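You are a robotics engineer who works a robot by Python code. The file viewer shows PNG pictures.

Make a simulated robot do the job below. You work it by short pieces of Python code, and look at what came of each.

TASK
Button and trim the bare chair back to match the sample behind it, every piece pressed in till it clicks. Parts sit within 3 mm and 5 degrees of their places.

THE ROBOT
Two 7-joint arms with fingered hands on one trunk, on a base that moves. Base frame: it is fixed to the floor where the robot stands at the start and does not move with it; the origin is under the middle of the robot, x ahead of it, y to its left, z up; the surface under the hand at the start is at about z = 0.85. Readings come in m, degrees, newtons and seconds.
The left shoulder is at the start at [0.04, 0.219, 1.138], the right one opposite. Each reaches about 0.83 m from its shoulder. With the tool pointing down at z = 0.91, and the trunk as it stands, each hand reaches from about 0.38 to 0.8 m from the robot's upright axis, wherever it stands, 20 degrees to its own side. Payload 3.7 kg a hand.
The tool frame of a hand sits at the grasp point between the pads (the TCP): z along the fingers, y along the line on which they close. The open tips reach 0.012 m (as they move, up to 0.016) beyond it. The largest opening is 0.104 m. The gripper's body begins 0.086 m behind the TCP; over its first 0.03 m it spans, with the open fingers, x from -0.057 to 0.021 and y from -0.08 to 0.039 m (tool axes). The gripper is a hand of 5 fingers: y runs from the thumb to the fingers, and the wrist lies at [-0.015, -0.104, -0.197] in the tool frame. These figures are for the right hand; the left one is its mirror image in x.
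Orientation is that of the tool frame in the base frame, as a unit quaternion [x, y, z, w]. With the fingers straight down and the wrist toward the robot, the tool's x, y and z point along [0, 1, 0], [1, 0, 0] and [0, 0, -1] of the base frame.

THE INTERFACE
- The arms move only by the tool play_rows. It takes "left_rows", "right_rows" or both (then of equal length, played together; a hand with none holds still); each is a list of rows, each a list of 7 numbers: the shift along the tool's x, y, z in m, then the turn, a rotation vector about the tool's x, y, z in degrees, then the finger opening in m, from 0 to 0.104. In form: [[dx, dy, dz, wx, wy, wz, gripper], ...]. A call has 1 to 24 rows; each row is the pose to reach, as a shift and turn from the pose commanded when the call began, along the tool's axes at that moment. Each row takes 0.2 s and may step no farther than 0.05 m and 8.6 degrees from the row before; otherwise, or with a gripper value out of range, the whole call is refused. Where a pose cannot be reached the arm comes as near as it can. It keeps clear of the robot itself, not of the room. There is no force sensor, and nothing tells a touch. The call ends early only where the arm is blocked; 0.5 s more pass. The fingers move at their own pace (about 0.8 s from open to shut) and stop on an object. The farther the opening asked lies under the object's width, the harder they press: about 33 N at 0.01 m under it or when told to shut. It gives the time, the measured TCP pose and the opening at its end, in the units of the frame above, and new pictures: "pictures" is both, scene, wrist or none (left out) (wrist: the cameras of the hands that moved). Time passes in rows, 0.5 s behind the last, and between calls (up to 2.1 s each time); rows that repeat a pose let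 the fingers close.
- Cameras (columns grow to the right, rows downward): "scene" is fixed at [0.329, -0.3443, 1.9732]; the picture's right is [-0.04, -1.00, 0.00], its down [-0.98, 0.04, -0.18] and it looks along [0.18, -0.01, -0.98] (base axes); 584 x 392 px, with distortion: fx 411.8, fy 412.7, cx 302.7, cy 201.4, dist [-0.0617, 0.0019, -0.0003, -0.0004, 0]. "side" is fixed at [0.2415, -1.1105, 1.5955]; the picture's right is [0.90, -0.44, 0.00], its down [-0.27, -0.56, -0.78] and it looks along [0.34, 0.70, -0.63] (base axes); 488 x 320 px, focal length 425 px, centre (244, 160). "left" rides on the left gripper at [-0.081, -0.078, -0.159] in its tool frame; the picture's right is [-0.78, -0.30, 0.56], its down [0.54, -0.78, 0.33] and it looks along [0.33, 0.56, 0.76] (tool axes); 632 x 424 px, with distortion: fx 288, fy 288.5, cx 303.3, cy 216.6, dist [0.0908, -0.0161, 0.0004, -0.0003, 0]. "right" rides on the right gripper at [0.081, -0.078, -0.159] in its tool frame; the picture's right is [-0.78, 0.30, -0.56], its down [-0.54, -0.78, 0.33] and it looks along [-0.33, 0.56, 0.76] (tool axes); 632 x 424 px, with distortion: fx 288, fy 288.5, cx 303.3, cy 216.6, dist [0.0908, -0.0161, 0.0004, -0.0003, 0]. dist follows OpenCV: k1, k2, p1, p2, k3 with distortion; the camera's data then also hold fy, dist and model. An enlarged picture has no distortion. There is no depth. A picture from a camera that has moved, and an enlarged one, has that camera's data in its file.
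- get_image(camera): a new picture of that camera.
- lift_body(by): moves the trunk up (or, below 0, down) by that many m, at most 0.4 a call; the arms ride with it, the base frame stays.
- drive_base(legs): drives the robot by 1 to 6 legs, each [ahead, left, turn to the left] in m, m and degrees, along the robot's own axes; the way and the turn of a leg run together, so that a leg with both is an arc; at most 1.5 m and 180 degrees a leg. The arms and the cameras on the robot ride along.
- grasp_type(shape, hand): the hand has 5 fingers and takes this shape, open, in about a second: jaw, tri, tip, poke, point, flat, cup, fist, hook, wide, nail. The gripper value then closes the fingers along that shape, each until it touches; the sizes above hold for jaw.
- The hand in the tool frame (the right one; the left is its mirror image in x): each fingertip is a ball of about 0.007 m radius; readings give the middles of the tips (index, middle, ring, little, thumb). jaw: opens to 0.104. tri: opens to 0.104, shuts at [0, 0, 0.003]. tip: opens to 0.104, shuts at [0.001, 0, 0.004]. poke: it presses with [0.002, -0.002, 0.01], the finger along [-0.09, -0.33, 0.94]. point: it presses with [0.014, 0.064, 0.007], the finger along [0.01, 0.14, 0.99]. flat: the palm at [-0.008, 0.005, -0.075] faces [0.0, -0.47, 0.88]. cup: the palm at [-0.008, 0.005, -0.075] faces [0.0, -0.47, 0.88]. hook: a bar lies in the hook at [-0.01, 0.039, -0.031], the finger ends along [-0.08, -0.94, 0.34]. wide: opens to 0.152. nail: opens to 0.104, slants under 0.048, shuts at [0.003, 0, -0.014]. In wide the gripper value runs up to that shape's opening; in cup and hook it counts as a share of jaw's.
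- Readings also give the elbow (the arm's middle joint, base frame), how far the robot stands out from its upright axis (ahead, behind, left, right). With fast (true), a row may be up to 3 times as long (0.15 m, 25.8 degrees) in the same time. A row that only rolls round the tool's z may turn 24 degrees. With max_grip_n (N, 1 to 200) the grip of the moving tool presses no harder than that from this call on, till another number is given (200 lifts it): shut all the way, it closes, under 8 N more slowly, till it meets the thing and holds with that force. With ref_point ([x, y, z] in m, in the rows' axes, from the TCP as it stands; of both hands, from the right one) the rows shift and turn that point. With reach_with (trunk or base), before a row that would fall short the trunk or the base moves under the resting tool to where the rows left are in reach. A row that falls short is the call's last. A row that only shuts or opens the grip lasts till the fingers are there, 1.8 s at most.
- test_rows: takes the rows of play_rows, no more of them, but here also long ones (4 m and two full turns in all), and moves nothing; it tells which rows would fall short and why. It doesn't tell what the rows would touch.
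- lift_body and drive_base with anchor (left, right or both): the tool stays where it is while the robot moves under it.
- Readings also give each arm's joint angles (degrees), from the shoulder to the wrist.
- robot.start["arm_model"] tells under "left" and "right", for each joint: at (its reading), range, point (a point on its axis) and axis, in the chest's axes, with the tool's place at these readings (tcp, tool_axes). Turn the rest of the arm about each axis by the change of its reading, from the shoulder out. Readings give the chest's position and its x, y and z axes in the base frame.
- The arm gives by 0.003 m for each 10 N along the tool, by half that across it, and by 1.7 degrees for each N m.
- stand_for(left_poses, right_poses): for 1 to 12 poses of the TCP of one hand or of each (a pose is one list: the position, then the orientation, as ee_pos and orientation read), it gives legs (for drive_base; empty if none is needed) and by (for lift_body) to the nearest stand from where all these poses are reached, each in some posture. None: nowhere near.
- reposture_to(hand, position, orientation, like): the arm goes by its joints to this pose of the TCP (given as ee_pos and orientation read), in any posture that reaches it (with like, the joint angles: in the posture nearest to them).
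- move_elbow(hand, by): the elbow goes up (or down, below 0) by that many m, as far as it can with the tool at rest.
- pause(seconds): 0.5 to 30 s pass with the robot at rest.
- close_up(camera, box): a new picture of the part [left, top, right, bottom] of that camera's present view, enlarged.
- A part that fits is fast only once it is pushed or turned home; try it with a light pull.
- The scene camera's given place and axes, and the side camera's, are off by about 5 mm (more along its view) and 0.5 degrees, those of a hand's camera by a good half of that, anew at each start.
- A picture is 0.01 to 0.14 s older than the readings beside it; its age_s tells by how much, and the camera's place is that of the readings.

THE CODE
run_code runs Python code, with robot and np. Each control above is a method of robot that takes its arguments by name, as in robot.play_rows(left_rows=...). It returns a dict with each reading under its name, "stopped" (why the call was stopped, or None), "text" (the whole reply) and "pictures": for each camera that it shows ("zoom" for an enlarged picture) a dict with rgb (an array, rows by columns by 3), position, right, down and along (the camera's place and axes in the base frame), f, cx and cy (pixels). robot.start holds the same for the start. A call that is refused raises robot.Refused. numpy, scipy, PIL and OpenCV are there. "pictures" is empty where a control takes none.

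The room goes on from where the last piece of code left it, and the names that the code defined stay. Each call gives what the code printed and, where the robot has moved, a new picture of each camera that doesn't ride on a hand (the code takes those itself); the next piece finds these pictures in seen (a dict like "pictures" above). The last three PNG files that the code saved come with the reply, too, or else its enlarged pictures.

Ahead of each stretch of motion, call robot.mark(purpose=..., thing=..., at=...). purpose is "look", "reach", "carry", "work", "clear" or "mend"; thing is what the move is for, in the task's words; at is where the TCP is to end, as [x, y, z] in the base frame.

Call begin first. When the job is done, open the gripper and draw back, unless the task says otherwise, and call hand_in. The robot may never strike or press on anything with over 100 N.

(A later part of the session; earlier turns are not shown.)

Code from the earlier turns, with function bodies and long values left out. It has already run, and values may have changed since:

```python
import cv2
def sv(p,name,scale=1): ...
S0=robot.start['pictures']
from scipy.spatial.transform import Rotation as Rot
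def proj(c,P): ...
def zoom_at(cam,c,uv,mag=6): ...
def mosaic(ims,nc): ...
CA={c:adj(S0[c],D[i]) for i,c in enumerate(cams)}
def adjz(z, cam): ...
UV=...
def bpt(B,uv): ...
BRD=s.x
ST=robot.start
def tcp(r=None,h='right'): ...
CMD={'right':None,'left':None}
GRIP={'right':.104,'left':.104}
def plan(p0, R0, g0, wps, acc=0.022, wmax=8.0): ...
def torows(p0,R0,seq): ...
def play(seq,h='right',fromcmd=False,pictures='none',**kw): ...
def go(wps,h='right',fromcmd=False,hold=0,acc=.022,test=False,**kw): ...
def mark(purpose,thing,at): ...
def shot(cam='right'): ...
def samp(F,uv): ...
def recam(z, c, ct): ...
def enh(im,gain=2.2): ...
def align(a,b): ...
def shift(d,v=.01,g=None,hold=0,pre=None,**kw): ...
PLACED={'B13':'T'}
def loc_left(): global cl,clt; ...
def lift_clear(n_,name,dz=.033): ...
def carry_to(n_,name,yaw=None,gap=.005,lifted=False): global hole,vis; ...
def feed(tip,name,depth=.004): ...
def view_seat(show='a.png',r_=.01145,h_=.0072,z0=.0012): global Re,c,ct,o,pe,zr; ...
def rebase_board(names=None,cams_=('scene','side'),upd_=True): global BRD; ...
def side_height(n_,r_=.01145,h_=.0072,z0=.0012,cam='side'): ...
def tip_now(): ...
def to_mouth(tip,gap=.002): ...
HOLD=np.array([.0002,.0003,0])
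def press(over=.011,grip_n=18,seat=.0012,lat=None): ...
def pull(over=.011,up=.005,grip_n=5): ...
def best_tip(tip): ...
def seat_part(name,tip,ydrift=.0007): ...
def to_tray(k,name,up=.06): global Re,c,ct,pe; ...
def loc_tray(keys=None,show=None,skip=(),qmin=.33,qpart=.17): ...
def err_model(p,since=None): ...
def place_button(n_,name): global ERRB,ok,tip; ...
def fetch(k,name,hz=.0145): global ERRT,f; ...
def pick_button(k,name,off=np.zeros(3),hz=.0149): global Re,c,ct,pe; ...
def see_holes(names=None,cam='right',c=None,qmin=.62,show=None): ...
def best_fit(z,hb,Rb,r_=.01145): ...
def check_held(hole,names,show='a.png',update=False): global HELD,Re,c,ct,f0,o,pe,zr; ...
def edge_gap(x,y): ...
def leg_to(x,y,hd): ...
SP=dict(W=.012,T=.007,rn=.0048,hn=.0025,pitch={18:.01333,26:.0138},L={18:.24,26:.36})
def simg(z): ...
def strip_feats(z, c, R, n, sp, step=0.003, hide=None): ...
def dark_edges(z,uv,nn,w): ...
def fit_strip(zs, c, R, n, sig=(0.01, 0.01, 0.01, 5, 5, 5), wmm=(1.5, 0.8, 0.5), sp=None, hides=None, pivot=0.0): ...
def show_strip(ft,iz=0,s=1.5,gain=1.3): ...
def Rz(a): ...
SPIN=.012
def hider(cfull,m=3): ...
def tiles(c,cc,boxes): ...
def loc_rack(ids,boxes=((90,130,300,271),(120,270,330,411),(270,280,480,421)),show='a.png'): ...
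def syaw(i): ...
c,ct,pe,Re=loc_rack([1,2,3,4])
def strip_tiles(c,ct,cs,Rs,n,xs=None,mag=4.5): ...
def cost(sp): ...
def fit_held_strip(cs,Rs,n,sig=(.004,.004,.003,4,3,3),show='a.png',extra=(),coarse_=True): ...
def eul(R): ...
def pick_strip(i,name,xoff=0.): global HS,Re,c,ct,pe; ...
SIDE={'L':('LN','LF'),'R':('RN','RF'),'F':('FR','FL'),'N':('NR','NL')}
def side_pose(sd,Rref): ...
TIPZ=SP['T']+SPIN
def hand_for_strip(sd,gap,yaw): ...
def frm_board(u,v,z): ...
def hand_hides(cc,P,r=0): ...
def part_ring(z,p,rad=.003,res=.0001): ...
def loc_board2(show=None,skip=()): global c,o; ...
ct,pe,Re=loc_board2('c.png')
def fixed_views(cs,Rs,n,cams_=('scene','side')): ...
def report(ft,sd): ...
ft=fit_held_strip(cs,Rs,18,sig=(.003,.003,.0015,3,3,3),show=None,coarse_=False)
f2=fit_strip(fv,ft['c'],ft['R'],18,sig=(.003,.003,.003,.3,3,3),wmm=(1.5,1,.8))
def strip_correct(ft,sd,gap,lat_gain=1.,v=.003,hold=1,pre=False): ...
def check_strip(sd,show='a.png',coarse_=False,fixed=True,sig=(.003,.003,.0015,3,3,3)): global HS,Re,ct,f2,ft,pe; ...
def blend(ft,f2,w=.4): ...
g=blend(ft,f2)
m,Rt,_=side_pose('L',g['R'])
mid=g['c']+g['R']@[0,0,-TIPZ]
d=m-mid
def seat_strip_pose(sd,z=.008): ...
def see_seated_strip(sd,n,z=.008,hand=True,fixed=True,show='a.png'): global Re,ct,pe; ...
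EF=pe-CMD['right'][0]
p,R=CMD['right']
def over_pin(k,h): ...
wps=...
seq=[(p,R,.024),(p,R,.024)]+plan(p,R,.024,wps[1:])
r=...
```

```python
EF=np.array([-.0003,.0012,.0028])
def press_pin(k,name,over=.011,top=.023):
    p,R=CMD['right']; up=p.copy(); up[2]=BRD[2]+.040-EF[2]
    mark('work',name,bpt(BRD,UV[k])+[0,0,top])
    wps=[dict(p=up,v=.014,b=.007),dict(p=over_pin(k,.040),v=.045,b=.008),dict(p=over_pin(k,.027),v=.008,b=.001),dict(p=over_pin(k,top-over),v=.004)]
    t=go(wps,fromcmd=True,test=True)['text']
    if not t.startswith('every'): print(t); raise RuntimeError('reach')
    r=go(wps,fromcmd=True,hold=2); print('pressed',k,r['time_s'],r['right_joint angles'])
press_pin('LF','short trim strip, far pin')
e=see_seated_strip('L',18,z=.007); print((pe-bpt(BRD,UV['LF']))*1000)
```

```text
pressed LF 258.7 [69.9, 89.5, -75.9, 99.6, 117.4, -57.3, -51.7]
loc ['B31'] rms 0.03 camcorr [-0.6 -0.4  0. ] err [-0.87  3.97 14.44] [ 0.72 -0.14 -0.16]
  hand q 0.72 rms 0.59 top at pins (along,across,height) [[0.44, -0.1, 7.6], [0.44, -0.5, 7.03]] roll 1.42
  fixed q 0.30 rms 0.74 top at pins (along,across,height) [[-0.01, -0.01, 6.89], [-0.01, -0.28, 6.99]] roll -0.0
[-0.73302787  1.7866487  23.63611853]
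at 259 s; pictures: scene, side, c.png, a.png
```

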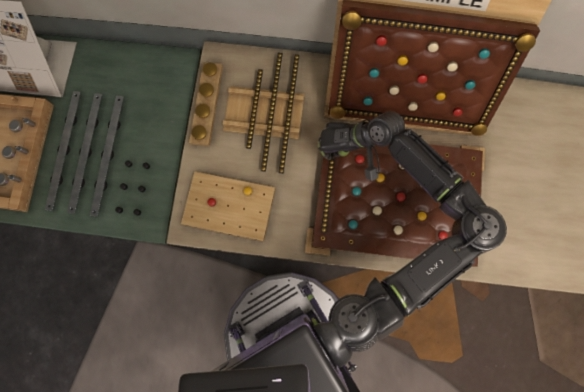

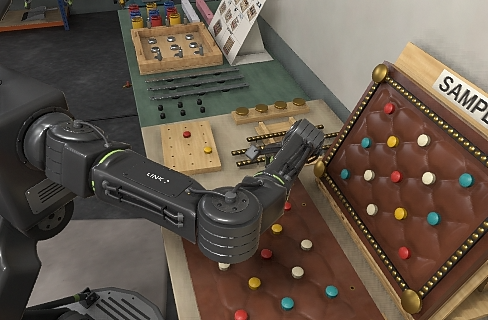

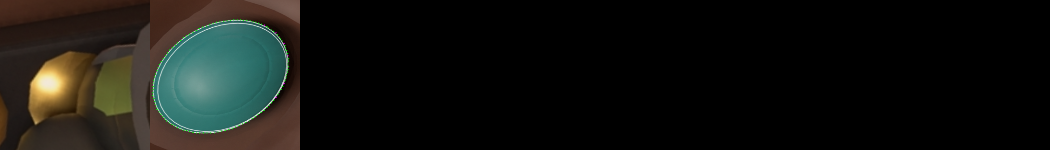

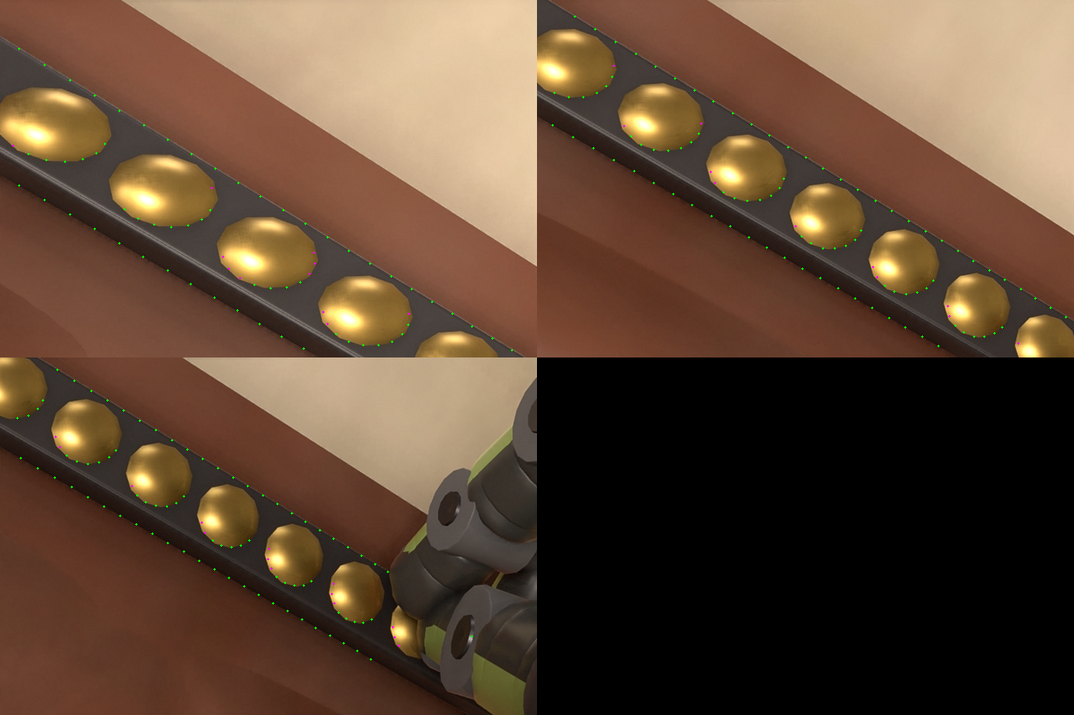

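```python
def pull_strip(sd,name,n,up=.006,off=0.):
    global ct,pe,Re
    p,R=CMD['right']; m,Rt,_=side_pose(sd,R@HS['R']); m=m+Rt@[off,0,0]; at=lambda h: m+[0,0,h]-R@HOLD-EF
    top=p.copy(); top[2]=BRD[2]+.040-EF[2]
    mark('work',name+', light pull',m+[0,0,.021])
    wps=[dict(p=top,v=.012,b=.007),dict(p=at(.040),g=.025,v=.045,b=.01),dict(p=at(.021),v=.01,b=.001),dict(p=at(.0153),v=.003)]
    r=go(wps,fromcmd=True,hold=1); p,R=CMD['right']
    r=play([(p,R,0.)]*2,fromcmd=True,max_grip_n=8); print('gripped',r['time_s'],[r['right_fingertips'][i][1] for i in (0,1,4)],'tcp z',round((tcp()[0][2]-BRD[2])*1000,1))
    r=shift([0,0,up+.001],v=.002,hold=1); print('pulled',r['time_s'],[r['right_fingertips'][i][1] for i in (0,1,4)])
    e=see_seated_strip(sd,n,z=.0072); print('tcp over board',round((pe[2]-BRD[2])*1000,1)); return e
e=pull_strip('L','short trim strip',18)
```

```text
gripped 262.1 [0.0108, 0.0113, -0.0141] tcp z 13.6
pulled 263.3 [0.0108, 0.0112, -0.0124]
loc ['CFL', 'CNL', 'LN', 'B31', 'B51'] rms 0.28 camcorr [-0.2 -0.6 -0.6] err [-0.71  1.2   1.46] [0.16 0.13 0.03]
  hand q 0.16 rms 0.58 top at pins (along,across,height) [[0.55, -0.25, 9.85], [0.54, -0.76, 7.61]] roll -0.2
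  fixed q 0.34 rms 0.80 top at pins (along,across,height) [[1.4, -1.02, 10.19], [1.38, -0.46, 7.23]] roll 0.0
tcp over board 21.0
at 263 s; pictures: scene, side, c.png, a.png
```

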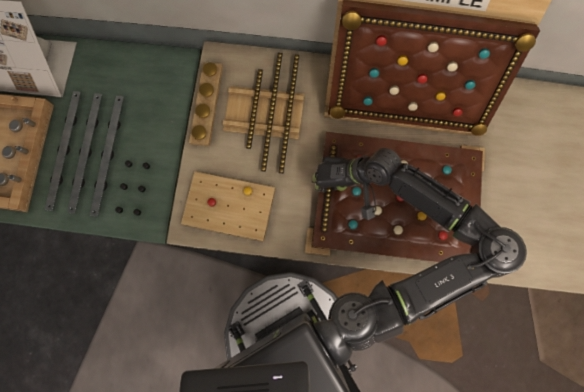

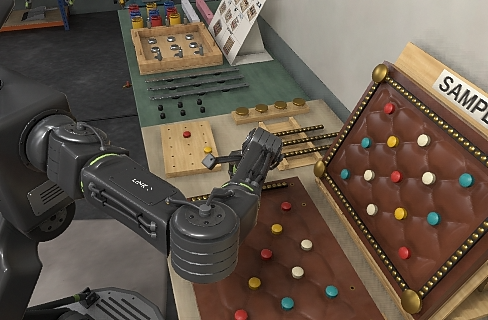

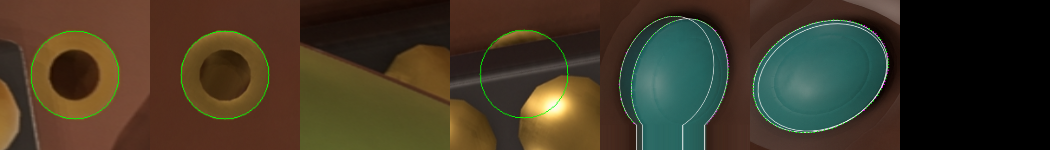

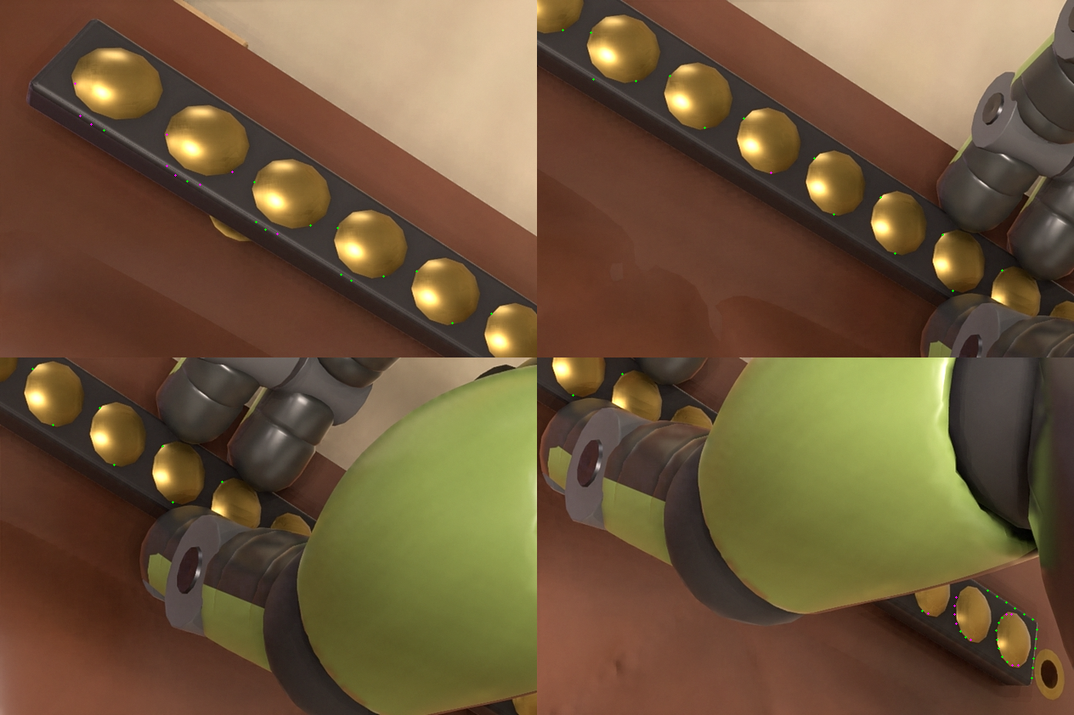

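```python
def search_seated(sd,n,zs,hides=None):
    m,Rt,_=side_pose(sd,Re@HS['R']); px=.09 if n==18 else .12; best=(-1e9,)
    fe=[(z,P,nn) for i,z in enumerate(zs) for P,K,uv,nn in [strip_feats(z,m+[0,0,.008],Rt,n,SP,hide=None if hides is None else hides[i])] if len(P)>3]
    for a in np.arange(.006,.020,.001):
        for b in np.arange(.006,.020,.001):
            R2=Rt@Rot.from_rotvec([0,-(b-a)/2/px,0]).as_matrix(); c2=m+[0,0,(a+b)/2]; s_=0
            for z,P,nn in fe:
                uv=proj(z,c2+P@R2.T); w=3.5 if z['position'][2]<1.4 else 1.5; s_+=np.clip(samp(simg(z),(uv+w*nn)[None])-samp(simg(z),(uv-w*nn)[None]),-.8,.8).sum()
            if s_>best[0]: best=(s_,c2,R2)
    return best[1:]
def see_seated_strip(sd,n,z=.008,hand=True,fixed=True,show='a.png'):
    global ct,pe,Re,ft
    cs,Rt=seat_strip_pose(sd,z); px=.09 if n==18 else .12; out=None
    def rep(tag,f):
        e=[Rt.T@(f['c']+f['R']@[s*px,0,0]-(cs+Rt@[s*px,0,0]))+[0,0,z] for s in (-1,1)]
        print(' ',tag,'q %.2f rms %.2f'%(f['q'],f['rms']),'top at pins (along,across,height)',[(a*1000).round(2).tolist() for a in e],'roll',eul(Rt.T@f['R'])[0]); return e
    if hand:
        ct,pe,Re=loc_board2('c.png',skip=SIDE[sd]); zs=strip_tiles(c,ct,cs,Rt,n); hides=[hider(ct,4)]*len(zs); c0,R0_=search_seated(sd,n,zs,hides)
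        ft=fit_strip(zs,c0,R0_,n,sig=(.001,.001,.003,2,1,.5),wmm=(1.2,.8,.5,.4),hides=hides); out=rep('hand',ft)
        if show: sv(mosaic([cv2.resize(show_strip(ft,j,1.),(632,421)) for j in range(min(4,len(ft['dat'])))],2),show,.75)
    if fixed:
        zs=fixed_views(cs,Rt,n); c0,R0_=(ft['c'],ft['R']) if hand else search_seated(sd,n,zs)
        f=fit_strip(zs,c0,R0_,n,sig=(.001,.001,.003,.1,1,.5),wmm=(1.5,1,.8)); o2=rep('fixed',f); out=out or o2
        if show: sv(mosaic([cv2.resize(show_strip(f,j,1.),(584,391)) for j in range(len(f['dat']))],2),'b.png',.75)
    return out
e=see_seated_strip('L',18)
```

```text
loc ['CFL', 'CNL', 'B31', 'B51'] rms 0.19 camcorr [-0.3 -0.6 -0.6] err [-0.73  1.2   1.46] [0.16 0.12 0.03]
  hand q 0.69 rms 0.49 top at pins (along,across,height) [[0.53, -0.94, 15.73], [0.38, -0.93, 8.38]] roll 1.24
  fixed q 0.38 rms 0.72 top at pins (along,across,height) [[1.03, -0.9, 15.47], [0.87, -0.83, 7.9]] roll 1.24
at 263 s; pictures: c.png, a.png, b.png
```

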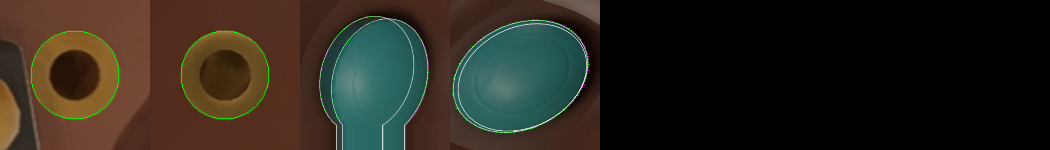

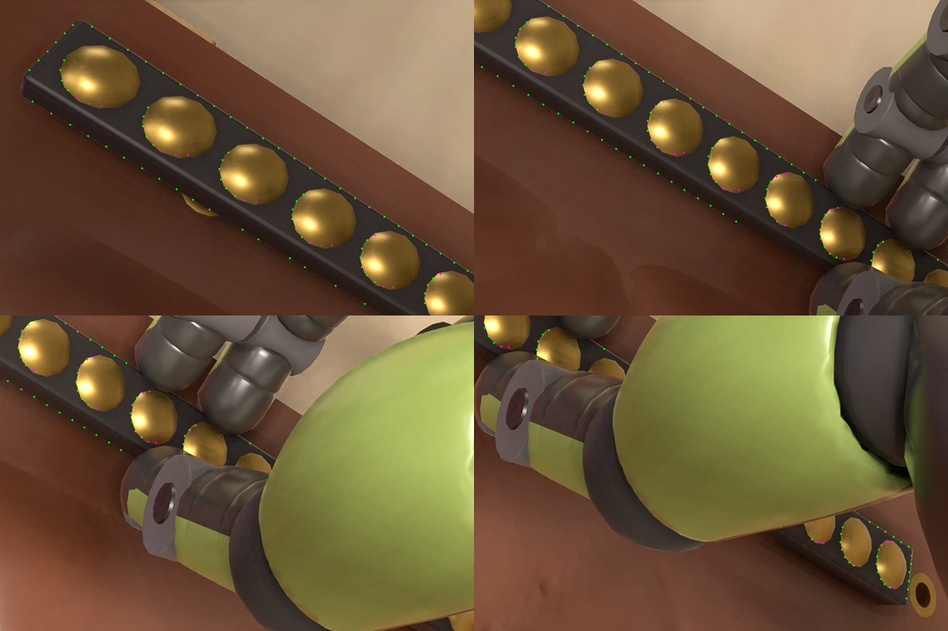

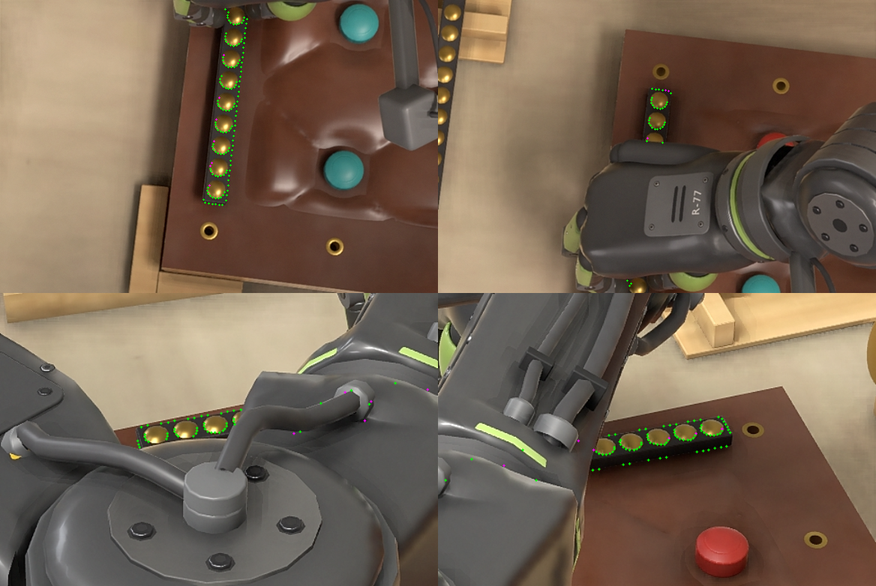

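```python
HS.update(c=Re.T@(ft['c']-pe),R=Re.T@ft['R']); print(HS['c'])
mark('mend','short trim strip',pe+[0,0,.01])
m,Rt,_=side_pose('L',ft['R']); p,R=CMD['right']; dR=Rot.from_rotvec(Rt[:,1]*np.radians(1.5)).as_matrix()
if ((dR@ft['R'])[2,0])<ft['R'][2,0]: dR=dR.T
r=go([dict(p=p+Rt@[-.0005,.0007,.0065],R=dR@R,v=.002)],fromcmd=True,hold=1); print([r['right_fingertips'][i][1] for i in (0,1,4)])
tips,hs=check_strip('L',coarse_=True,sig=(.003,.003,.004,3,3,3))
```

```text
[-0.00062432 -0.00060652  0.00890408]
[0.0108, 0.0112, -0.0124]
loc ['CFL', 'CNL', 'LF', 'LN', 'B31', 'B51'] rms 0.32 camcorr [ 0.1  0.  -0.9] err [-0.34  1.55  1.69] [0.41 0.16 0.12]
moved in hand [-0.02 -0.06  0.07] [ 0.6   0.39 -0.8 ]
 q 0.73 rms 0.54 rpy [ 2.07  1.33 -0.7 ] tips-holes (along,across,up) [[0.1, 1.92, 2.38], [0.04, -0.27, -1.79]]
 q 0.41 rms 0.74 rpy [ 2.07  1.28 -0.66] tips-holes (along,across,up) [[0.66, 2.07, 1.82], [0.6, -0.0, -2.2]]
at 265 s; pictures: scene, side, c.png, a.png, b.png
```

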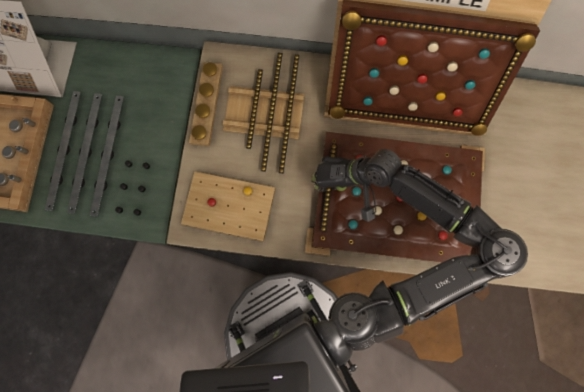

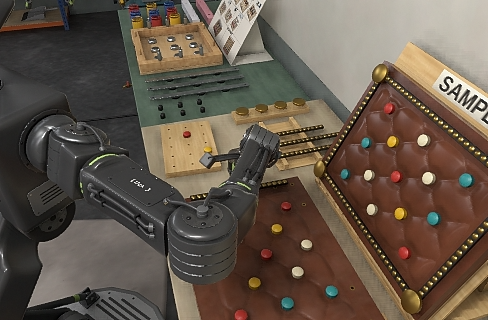

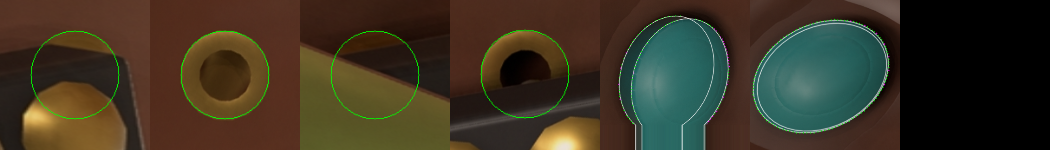

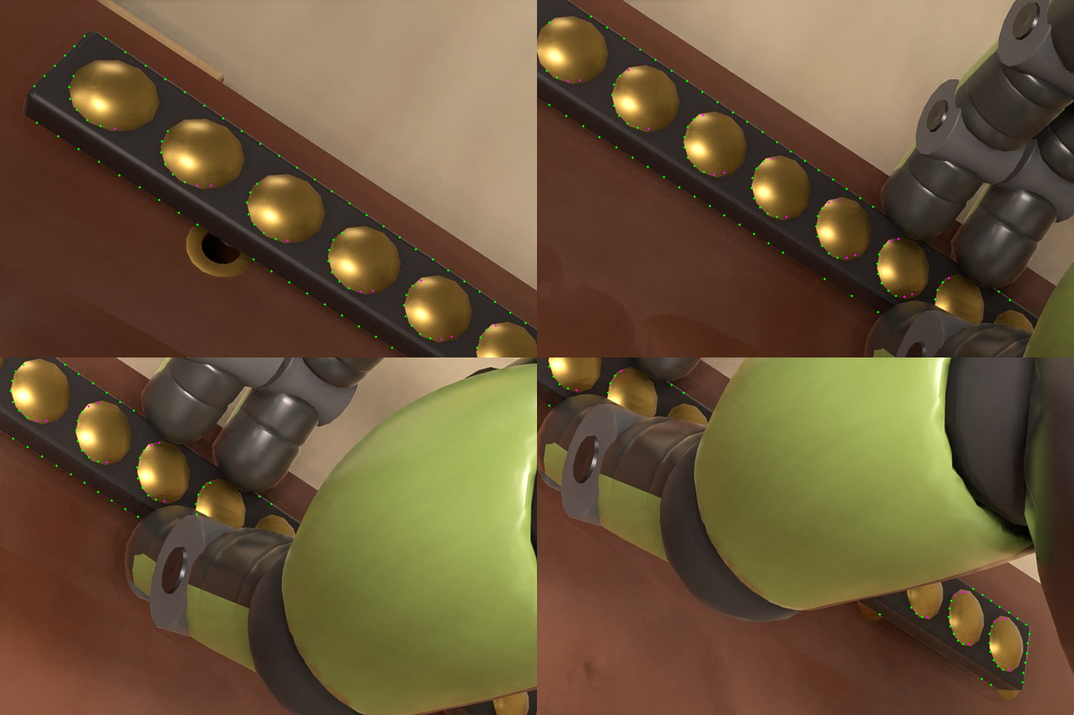

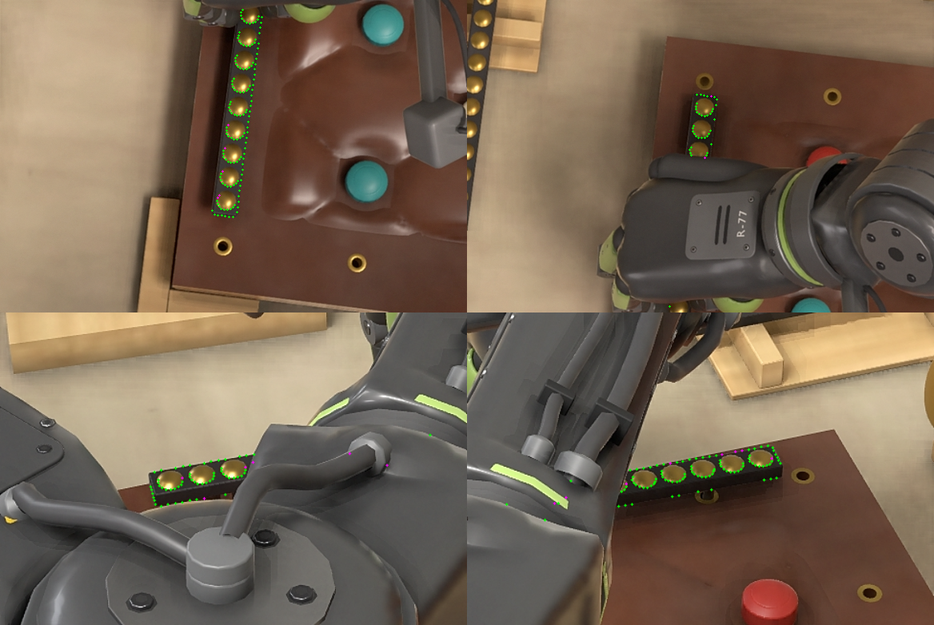

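```python
import inspect
print(CMD['right'][0], GRIP, tcp()[0], HS, BRD, PLACED)
```

```text
[ 0.56348144 -0.42580784  0.91482988] {'right': np.float64(0.0), 'left': np.float64(0.104)} [ 0.5643 -0.4238  0.9146] {'c': array([-0.00061201, -0.00066838,  0.00883856]), 'R': array([[-0.99845707, -0.01572761, -0.05325528],
       [-0.01423738,  0.99949956, -0.02824755],
       [ 0.0536729 , -0.02744575, -0.99818132]]), 'n': 18} [ 0.53220486 -0.61753705  0.88882871 -0.16073627] {'B13': 'T', 'B33': 'T', 'B53': 'R', 'B22': 'W', 'B42': 'Y', 'B12': 'W', 'B32': 'R', 'B52': 'W', 'B41': 'W', 'B21': 'Y', 'B11': 'R', 'B31': 'T', 'B51': 'T'}
at 265 s; pictures: none, as the robot has not moved
```

```python
print(SIDE, UV, TIPZ, SPIN, SP, HOLD, EF)
c=shot(); sv(c['rgb'],'a.png',1.6)
```

```text
{'L': ('LN', 'LF'), 'R': ('RN', 'RF'), 'F': ('FR', 'FL'), 'N': ('NR', 'NL')} {'CFL': (0.135, 0.195), 'CFR': (0.135, -0.195), 'CNL': (-0.135, 0.195), 'CNR': (-0.135, -0.195), 'FL': (0.135, 0.12), 'FR': (0.135, -0.12), 'NL': (-0.135, 0.12), 'NR': (-0.135, -0.12), 'LF': (0.09, 0.195), 'LN': (-0.09, 0.195), 'RF': (0.09, -0.195), 'RN': (-0.09, -0.195), 'B11': (0.09, 0.12), 'B12': (0.09, 0), 'B13': (0.09, -0.12), 'B21': (0.045, 0.06), 'B22': (0.045, -0.06), 'B31': (0, 0.12), 'B32': (0, 0), 'B33': (0, -0.12), 'B41': (-0.045, 0.06), 'B42': (-0.045, -0.06), 'B51': (-0.09, 0.12), 'B52': (-0.09, 0), 'B53': (-0.09, -0.12)} 0.0186 0.012 {'W': 0.0132, 'T': 0.0066, 'rn': 0.005, 'hn': 0.0025, 'pitch': {18: 0.01328, 26: 0.01381}, 'L': {18: 0.2405, 26: 0.3602}} [0.0002 0.0003 0.    ] [-0.0003  0.0012  0.0028]
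at 265 s; pictures: a.png
```

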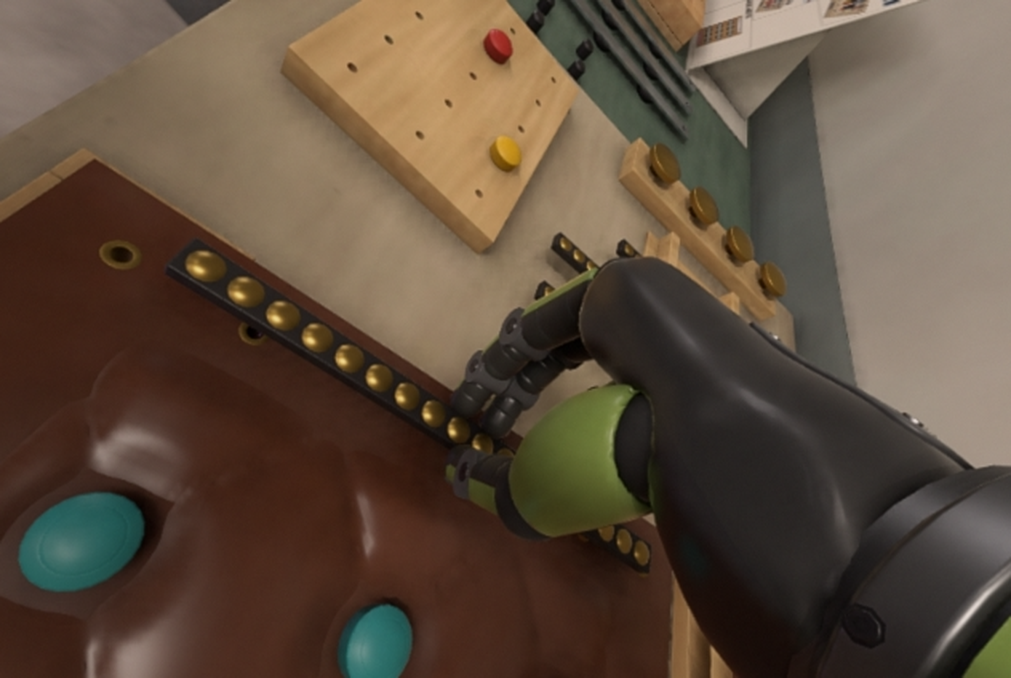

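```python
mark('mend','short trim strip, left side',pe+[0,0,.003])
strip_correct(blend(ft,f2),'L',.003)
check_strip('L')
```

```text
t 265.5
loc ['CNL', 'LF', 'LN', 'B31', 'B51'] rms 0.30 camcorr [-0.1 -0.6 -0.2] err [-0.63  1.18  2.16] [ 0.32  0.23 -0.08]
moved in hand [ 0.05  0.07 -0.18] [ 0.42 -2.   -2.2 ]
 q 0.71 rms 0.49 rpy [ 2.4  -1.84 -2.47] tips-holes (along,across,up) [[0.36, 3.51, 0.61], [0.1, -4.24, 6.38]]
 q 0.43 rms 0.70 rpy [ 2.41 -2.29 -2.73] tips-holes (along,across,up) [[0.98, 4.07, -0.38], [0.63, -4.51, 6.82]]
at 266 s; pictures: scene, side, c.png, a.png, b.png
```

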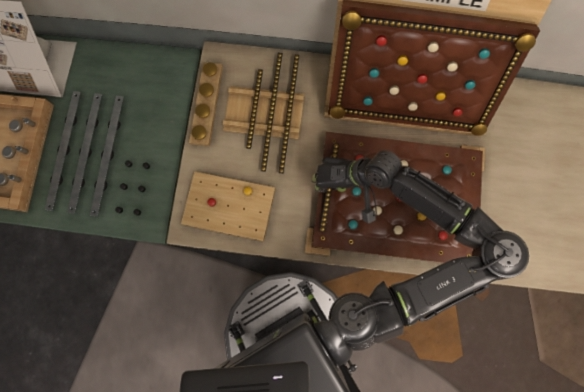

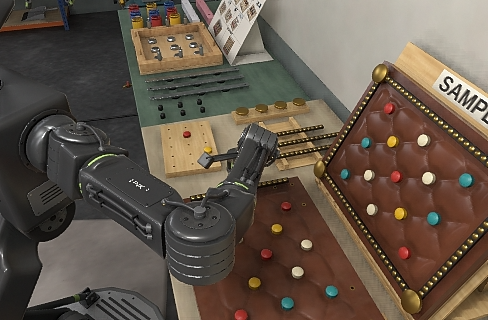

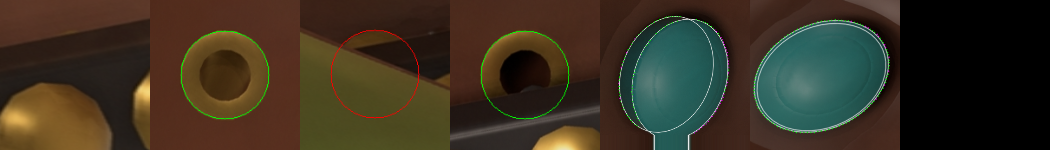

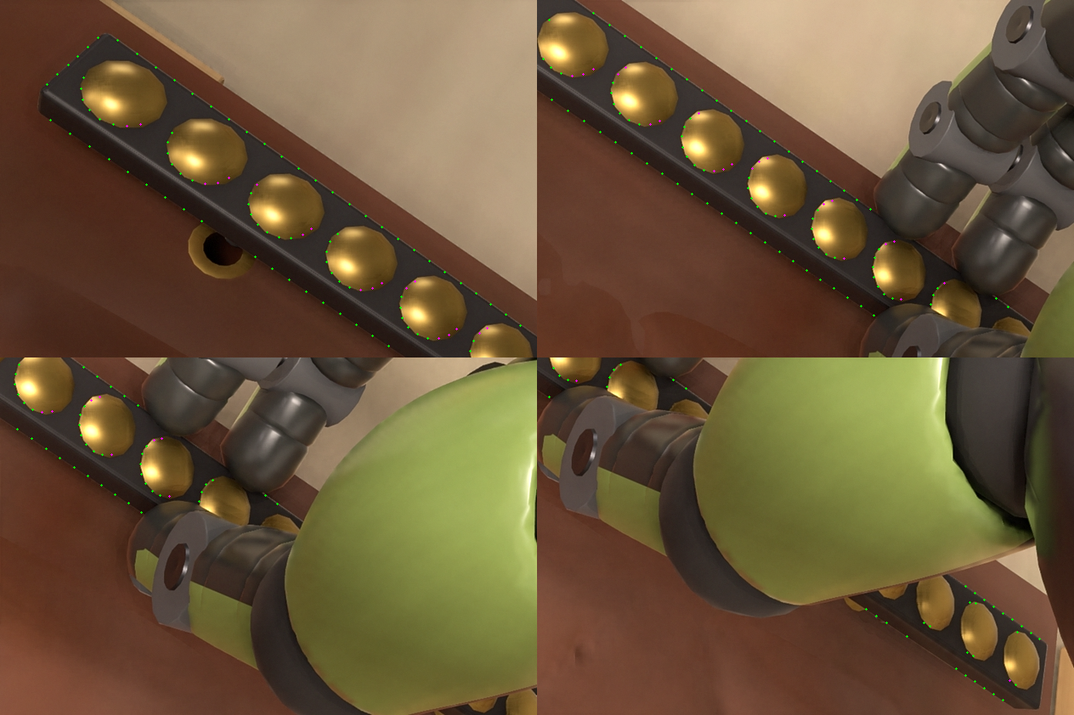

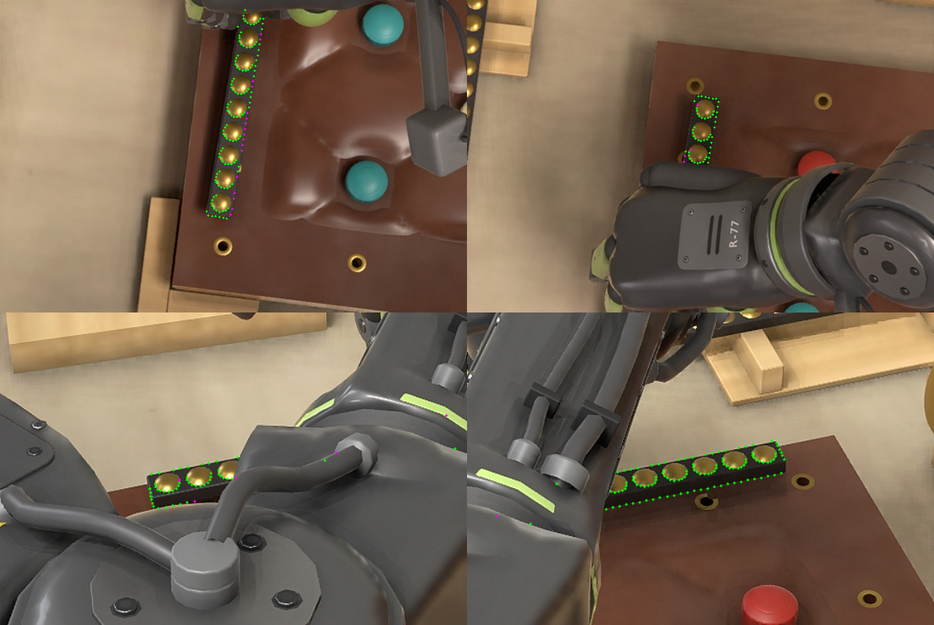

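```python
mark('carry','short trim strip, left side',pe)
strip_correct(blend(ft,f2),'L',.002)
check_strip('L')
```

```text
t 267.3
loc ['CFL', 'CNL', 'LF', 'LN', 'B31', 'B51'] rms 0.30 camcorr [-1.1 -0.6 -0.1] err [-0.8   0.95  1.75] [ 0.04 -0.09  0.07]
moved in hand [-0.05 -0.4   0.25] [ 0.38 -0.34  0.54]
 q 0.74 rms 0.53 rpy [ 2.53 -0.51  0.75] tips-holes (along,across,up) [[-0.1, -1.88, 1.16], [-0.12, 0.46, 2.75]]
 q 0.42 rms 0.75 rpy [ 2.53 -0.58  0.71] tips-holes (along,across,up) [[0.39, -1.61, 0.46], [0.37, 0.63, 2.29]]
at 267 s; pictures: scene, side, c.png, a.png, b.png
```

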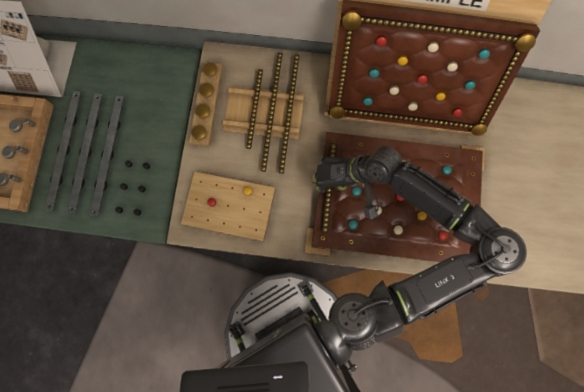

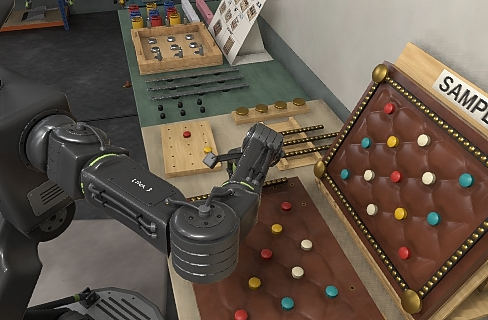

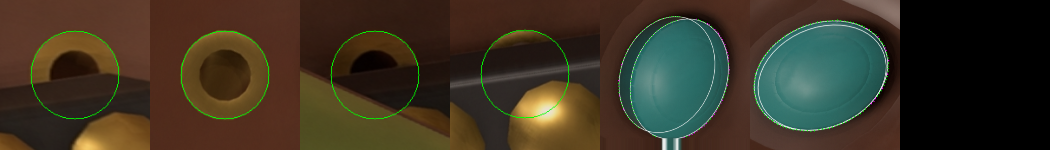

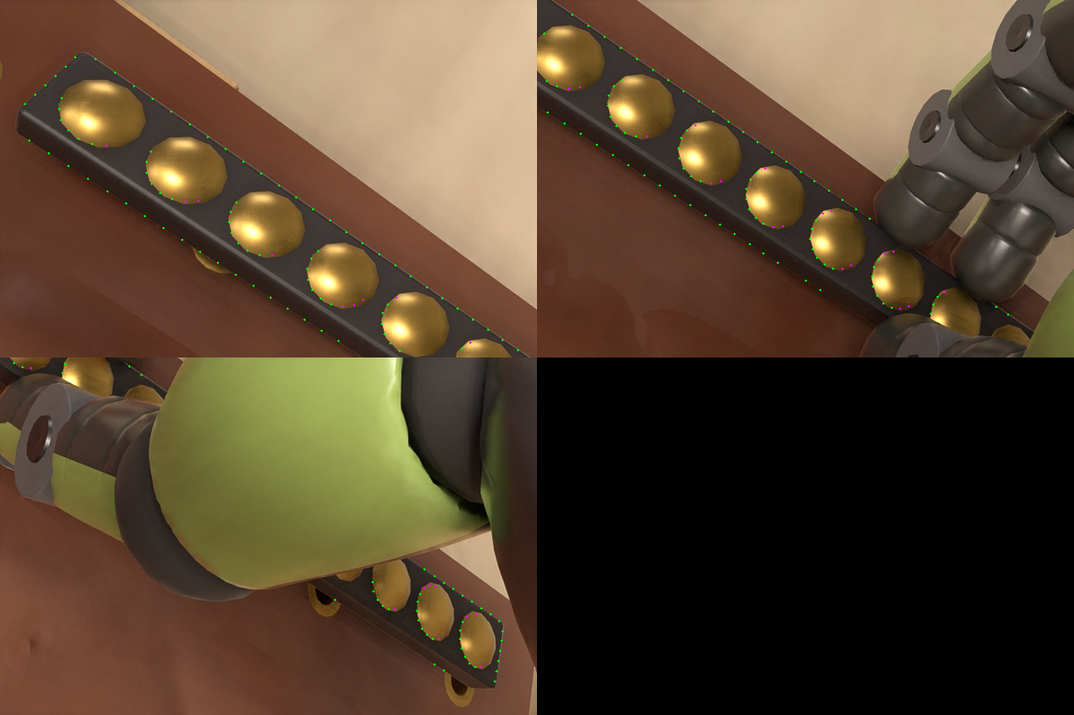

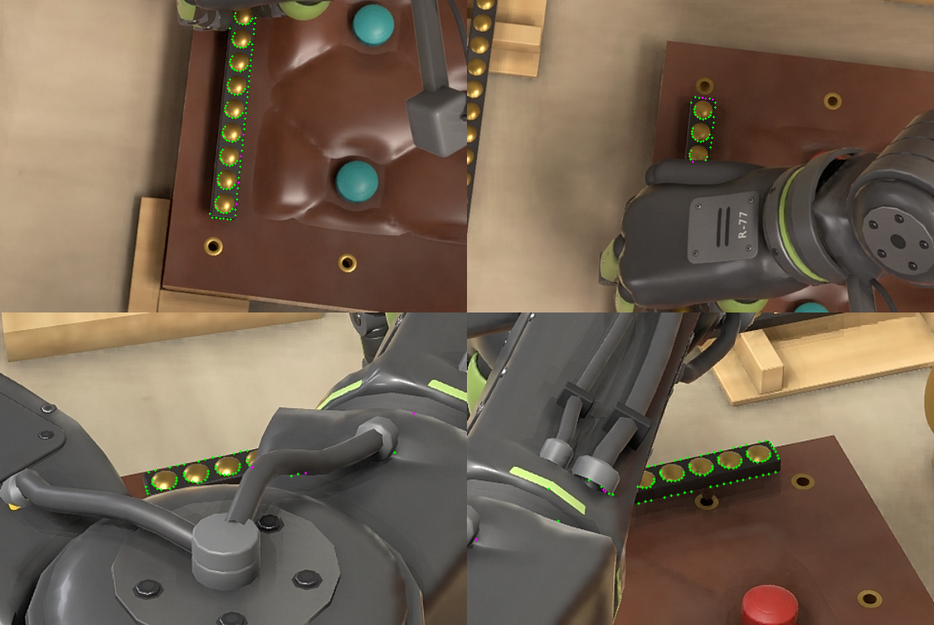

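```python
strip_correct(blend(ft,f2),'L',.0012,hold=1)
check_strip('L')
```

```text
t 268.0
loc ['CFL', 'CNL', 'LF', 'LN', 'B31', 'B51'] rms 0.35 camcorr [-1.1 -1.2 -0.5] err [-0.99  1.49  2.47] [-0.11 -0.08  0.33]
moved in hand [ 0.25  0.04 -0.21] [0.98 0.25 1.05]
 q 0.73 rms 0.51 rpy [3.36 0.21 1.32] tips-holes (along,across,up) [[-0.28, -1.36, 2.29], [-0.32, 2.8, 1.62]]
 q 0.41 rms 0.78 rpy [3.36 0.17 1.24] tips-holes (along,across,up) [[0.28, -1.08, 1.65], [0.24, 2.82, 1.13]]
at 268 s; pictures: scene, side, c.png, a.png, b.png
```

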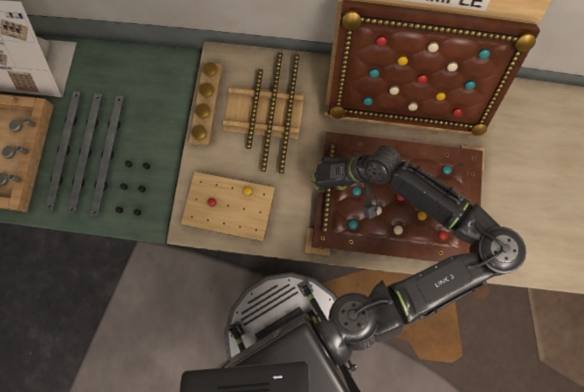

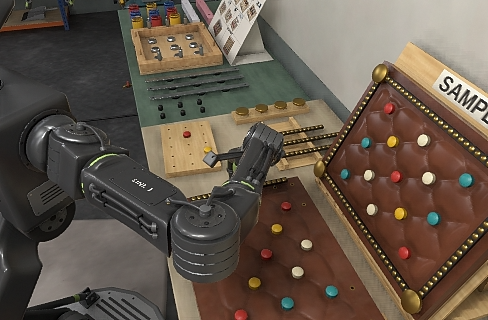

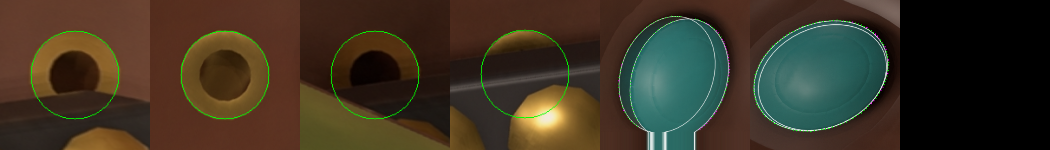

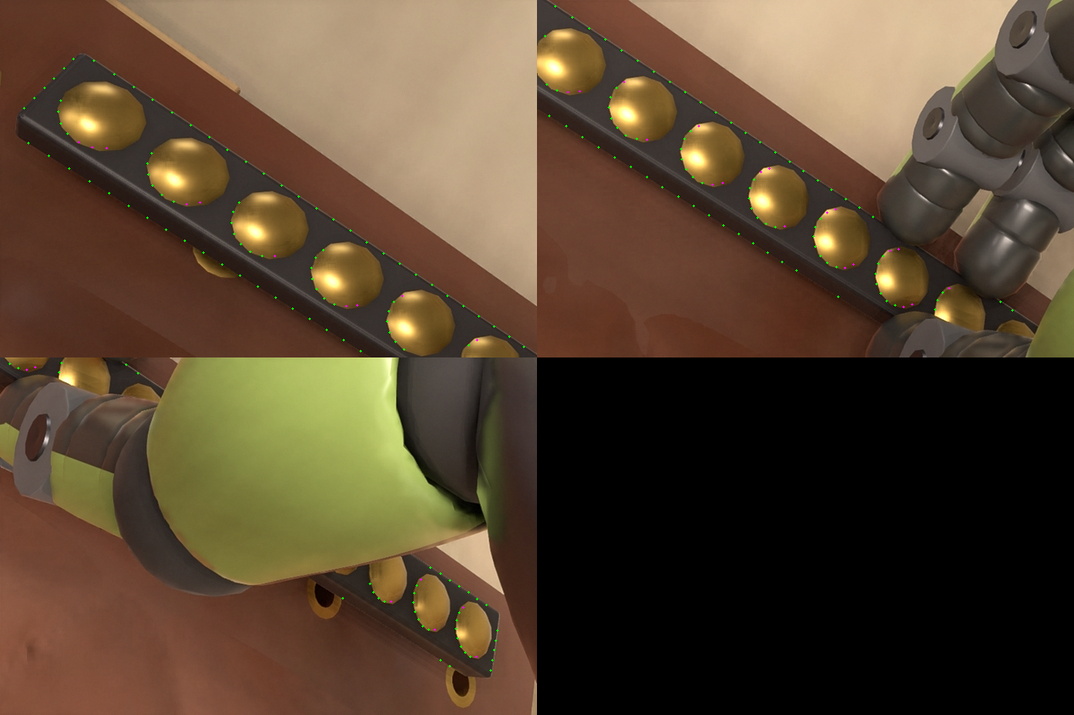

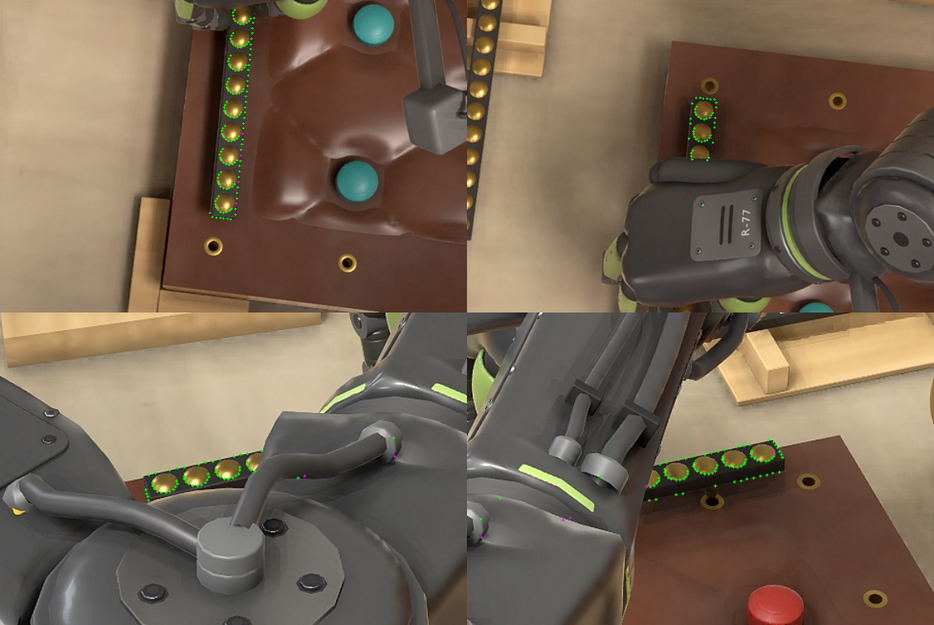

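```python
print(ST['right_fingertips'] if 'right_fingertips' in ST else ST.keys())
check_strip('L',show=None)
print(HS['c']*1000, eul(np.diag([-1,1,-1.])@HS['R']))
r=robot.get_image(camera='right'); print({k:v for k,v in r.items() if k not in('pictures','text')})
```

```text
[[0.0087, 0.0116, 0.0046], [-0.0088, 0.0102, 0.0036], [-0.025, -0.0041, -0.0657], [-0.0365, -0.0058, -0.0703], [-0.0012, -0.0137, 0.0044]]
loc ['CFL', 'CNL', 'LF', 'LN', 'B31', 'B51'] rms 0.37 camcorr [-1.1 -1.2 -0.5] err [-0.99  1.5   2.46] [-0.11 -0.08  0.33]
moved in hand [ 0.02 -0.01 -0.01] [0.24 0.02 0.01]
 q 0.73 rms 0.54 rpy [3.6  0.22 1.34] tips-holes (along,across,up) [[-0.26, -1.3, 2.3], [-0.31, 2.89, 1.6]]
 q 0.41 rms 0.78 rpy [3.6  0.17 1.25] tips-holes (along,across,up) [[0.27, -1.01, 1.68], [0.23, 2.92, 1.15]]
[-0.8615933  -0.9729001   8.99590362] [ 3.5   0.99 -1.47]
{'stopped': None, 'taken': ''}
at 268 s; pictures: c.png, b.png
```

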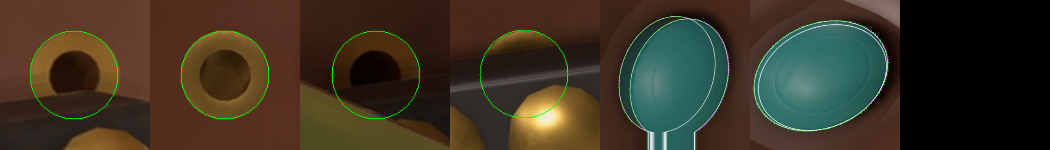

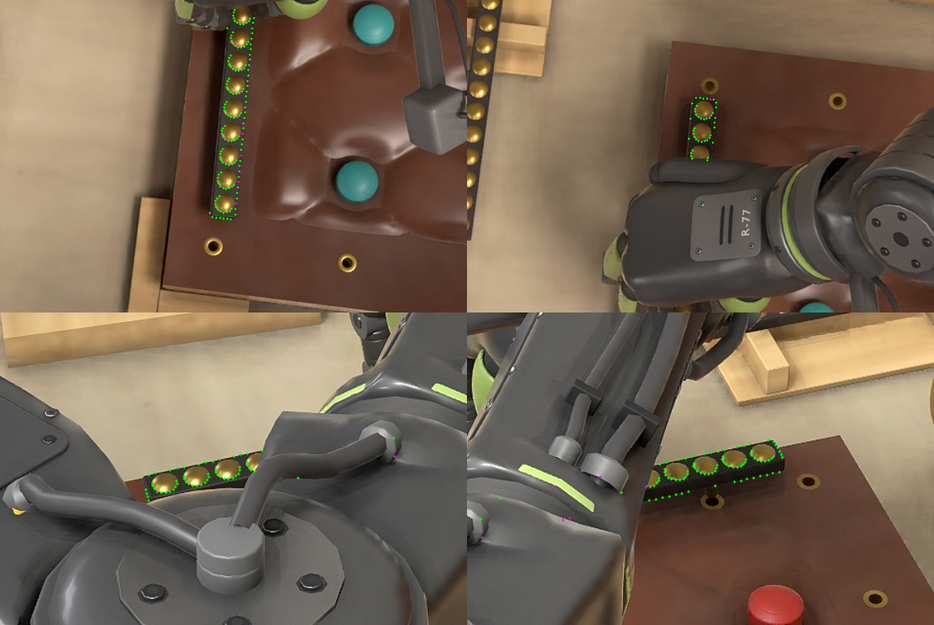

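```python
ims=[]
m,Rt,(a,b)=side_pose('L',ft['R'])
def pinpts(f,s,px=.09):
    th=np.linspace(0,2*np.pi,40); P=[]
    for z in (-TIPZ,-SP['T']): P.append(np.c_[s*px+.00225*np.cos(th),.00225*np.sin(th),np.full(40,z)])
    return f['c']+np.vstack(P)@f['R'].T
for s,h in ((1,b),(-1,a)):
    z=recam(zoom_at('right',c,proj(ct,h+[0,0,.004])[0],6),c,ct); im=enh(z['rgb']).copy() if True else None
    im=np.ascontiguousarray(im).astype(np.uint8); im2=im.copy()
    for u in proj(z,pinpts(ft,s)): cv2.circle(im2,tuple(np.round(u).astype(int).tolist()),1,(0,255,0),-1)
    ims+= [im,im2]
z=adjz(zoom_at('side',S0['side'],proj(CA['side'],b+[0,0,.005])[0]),'side'); im=np.ascontiguousarray(enh(z['rgb'])).astype(np.uint8); im2=im.copy()
for u in proj(z,pinpts(f2,1)): cv2.circle(im2,tuple(np.round(u).astype(int).tolist()),0,(0,255,0),-1)
ims+=[cv2.resize(im,(632,424)),cv2.resize(im2,(632,424))]
sv(mosaic([cv2.resize(i,(632,424)) for i in ims],2),'a.png',.9)
```

```text
at 268 s; pictures: a.png
```

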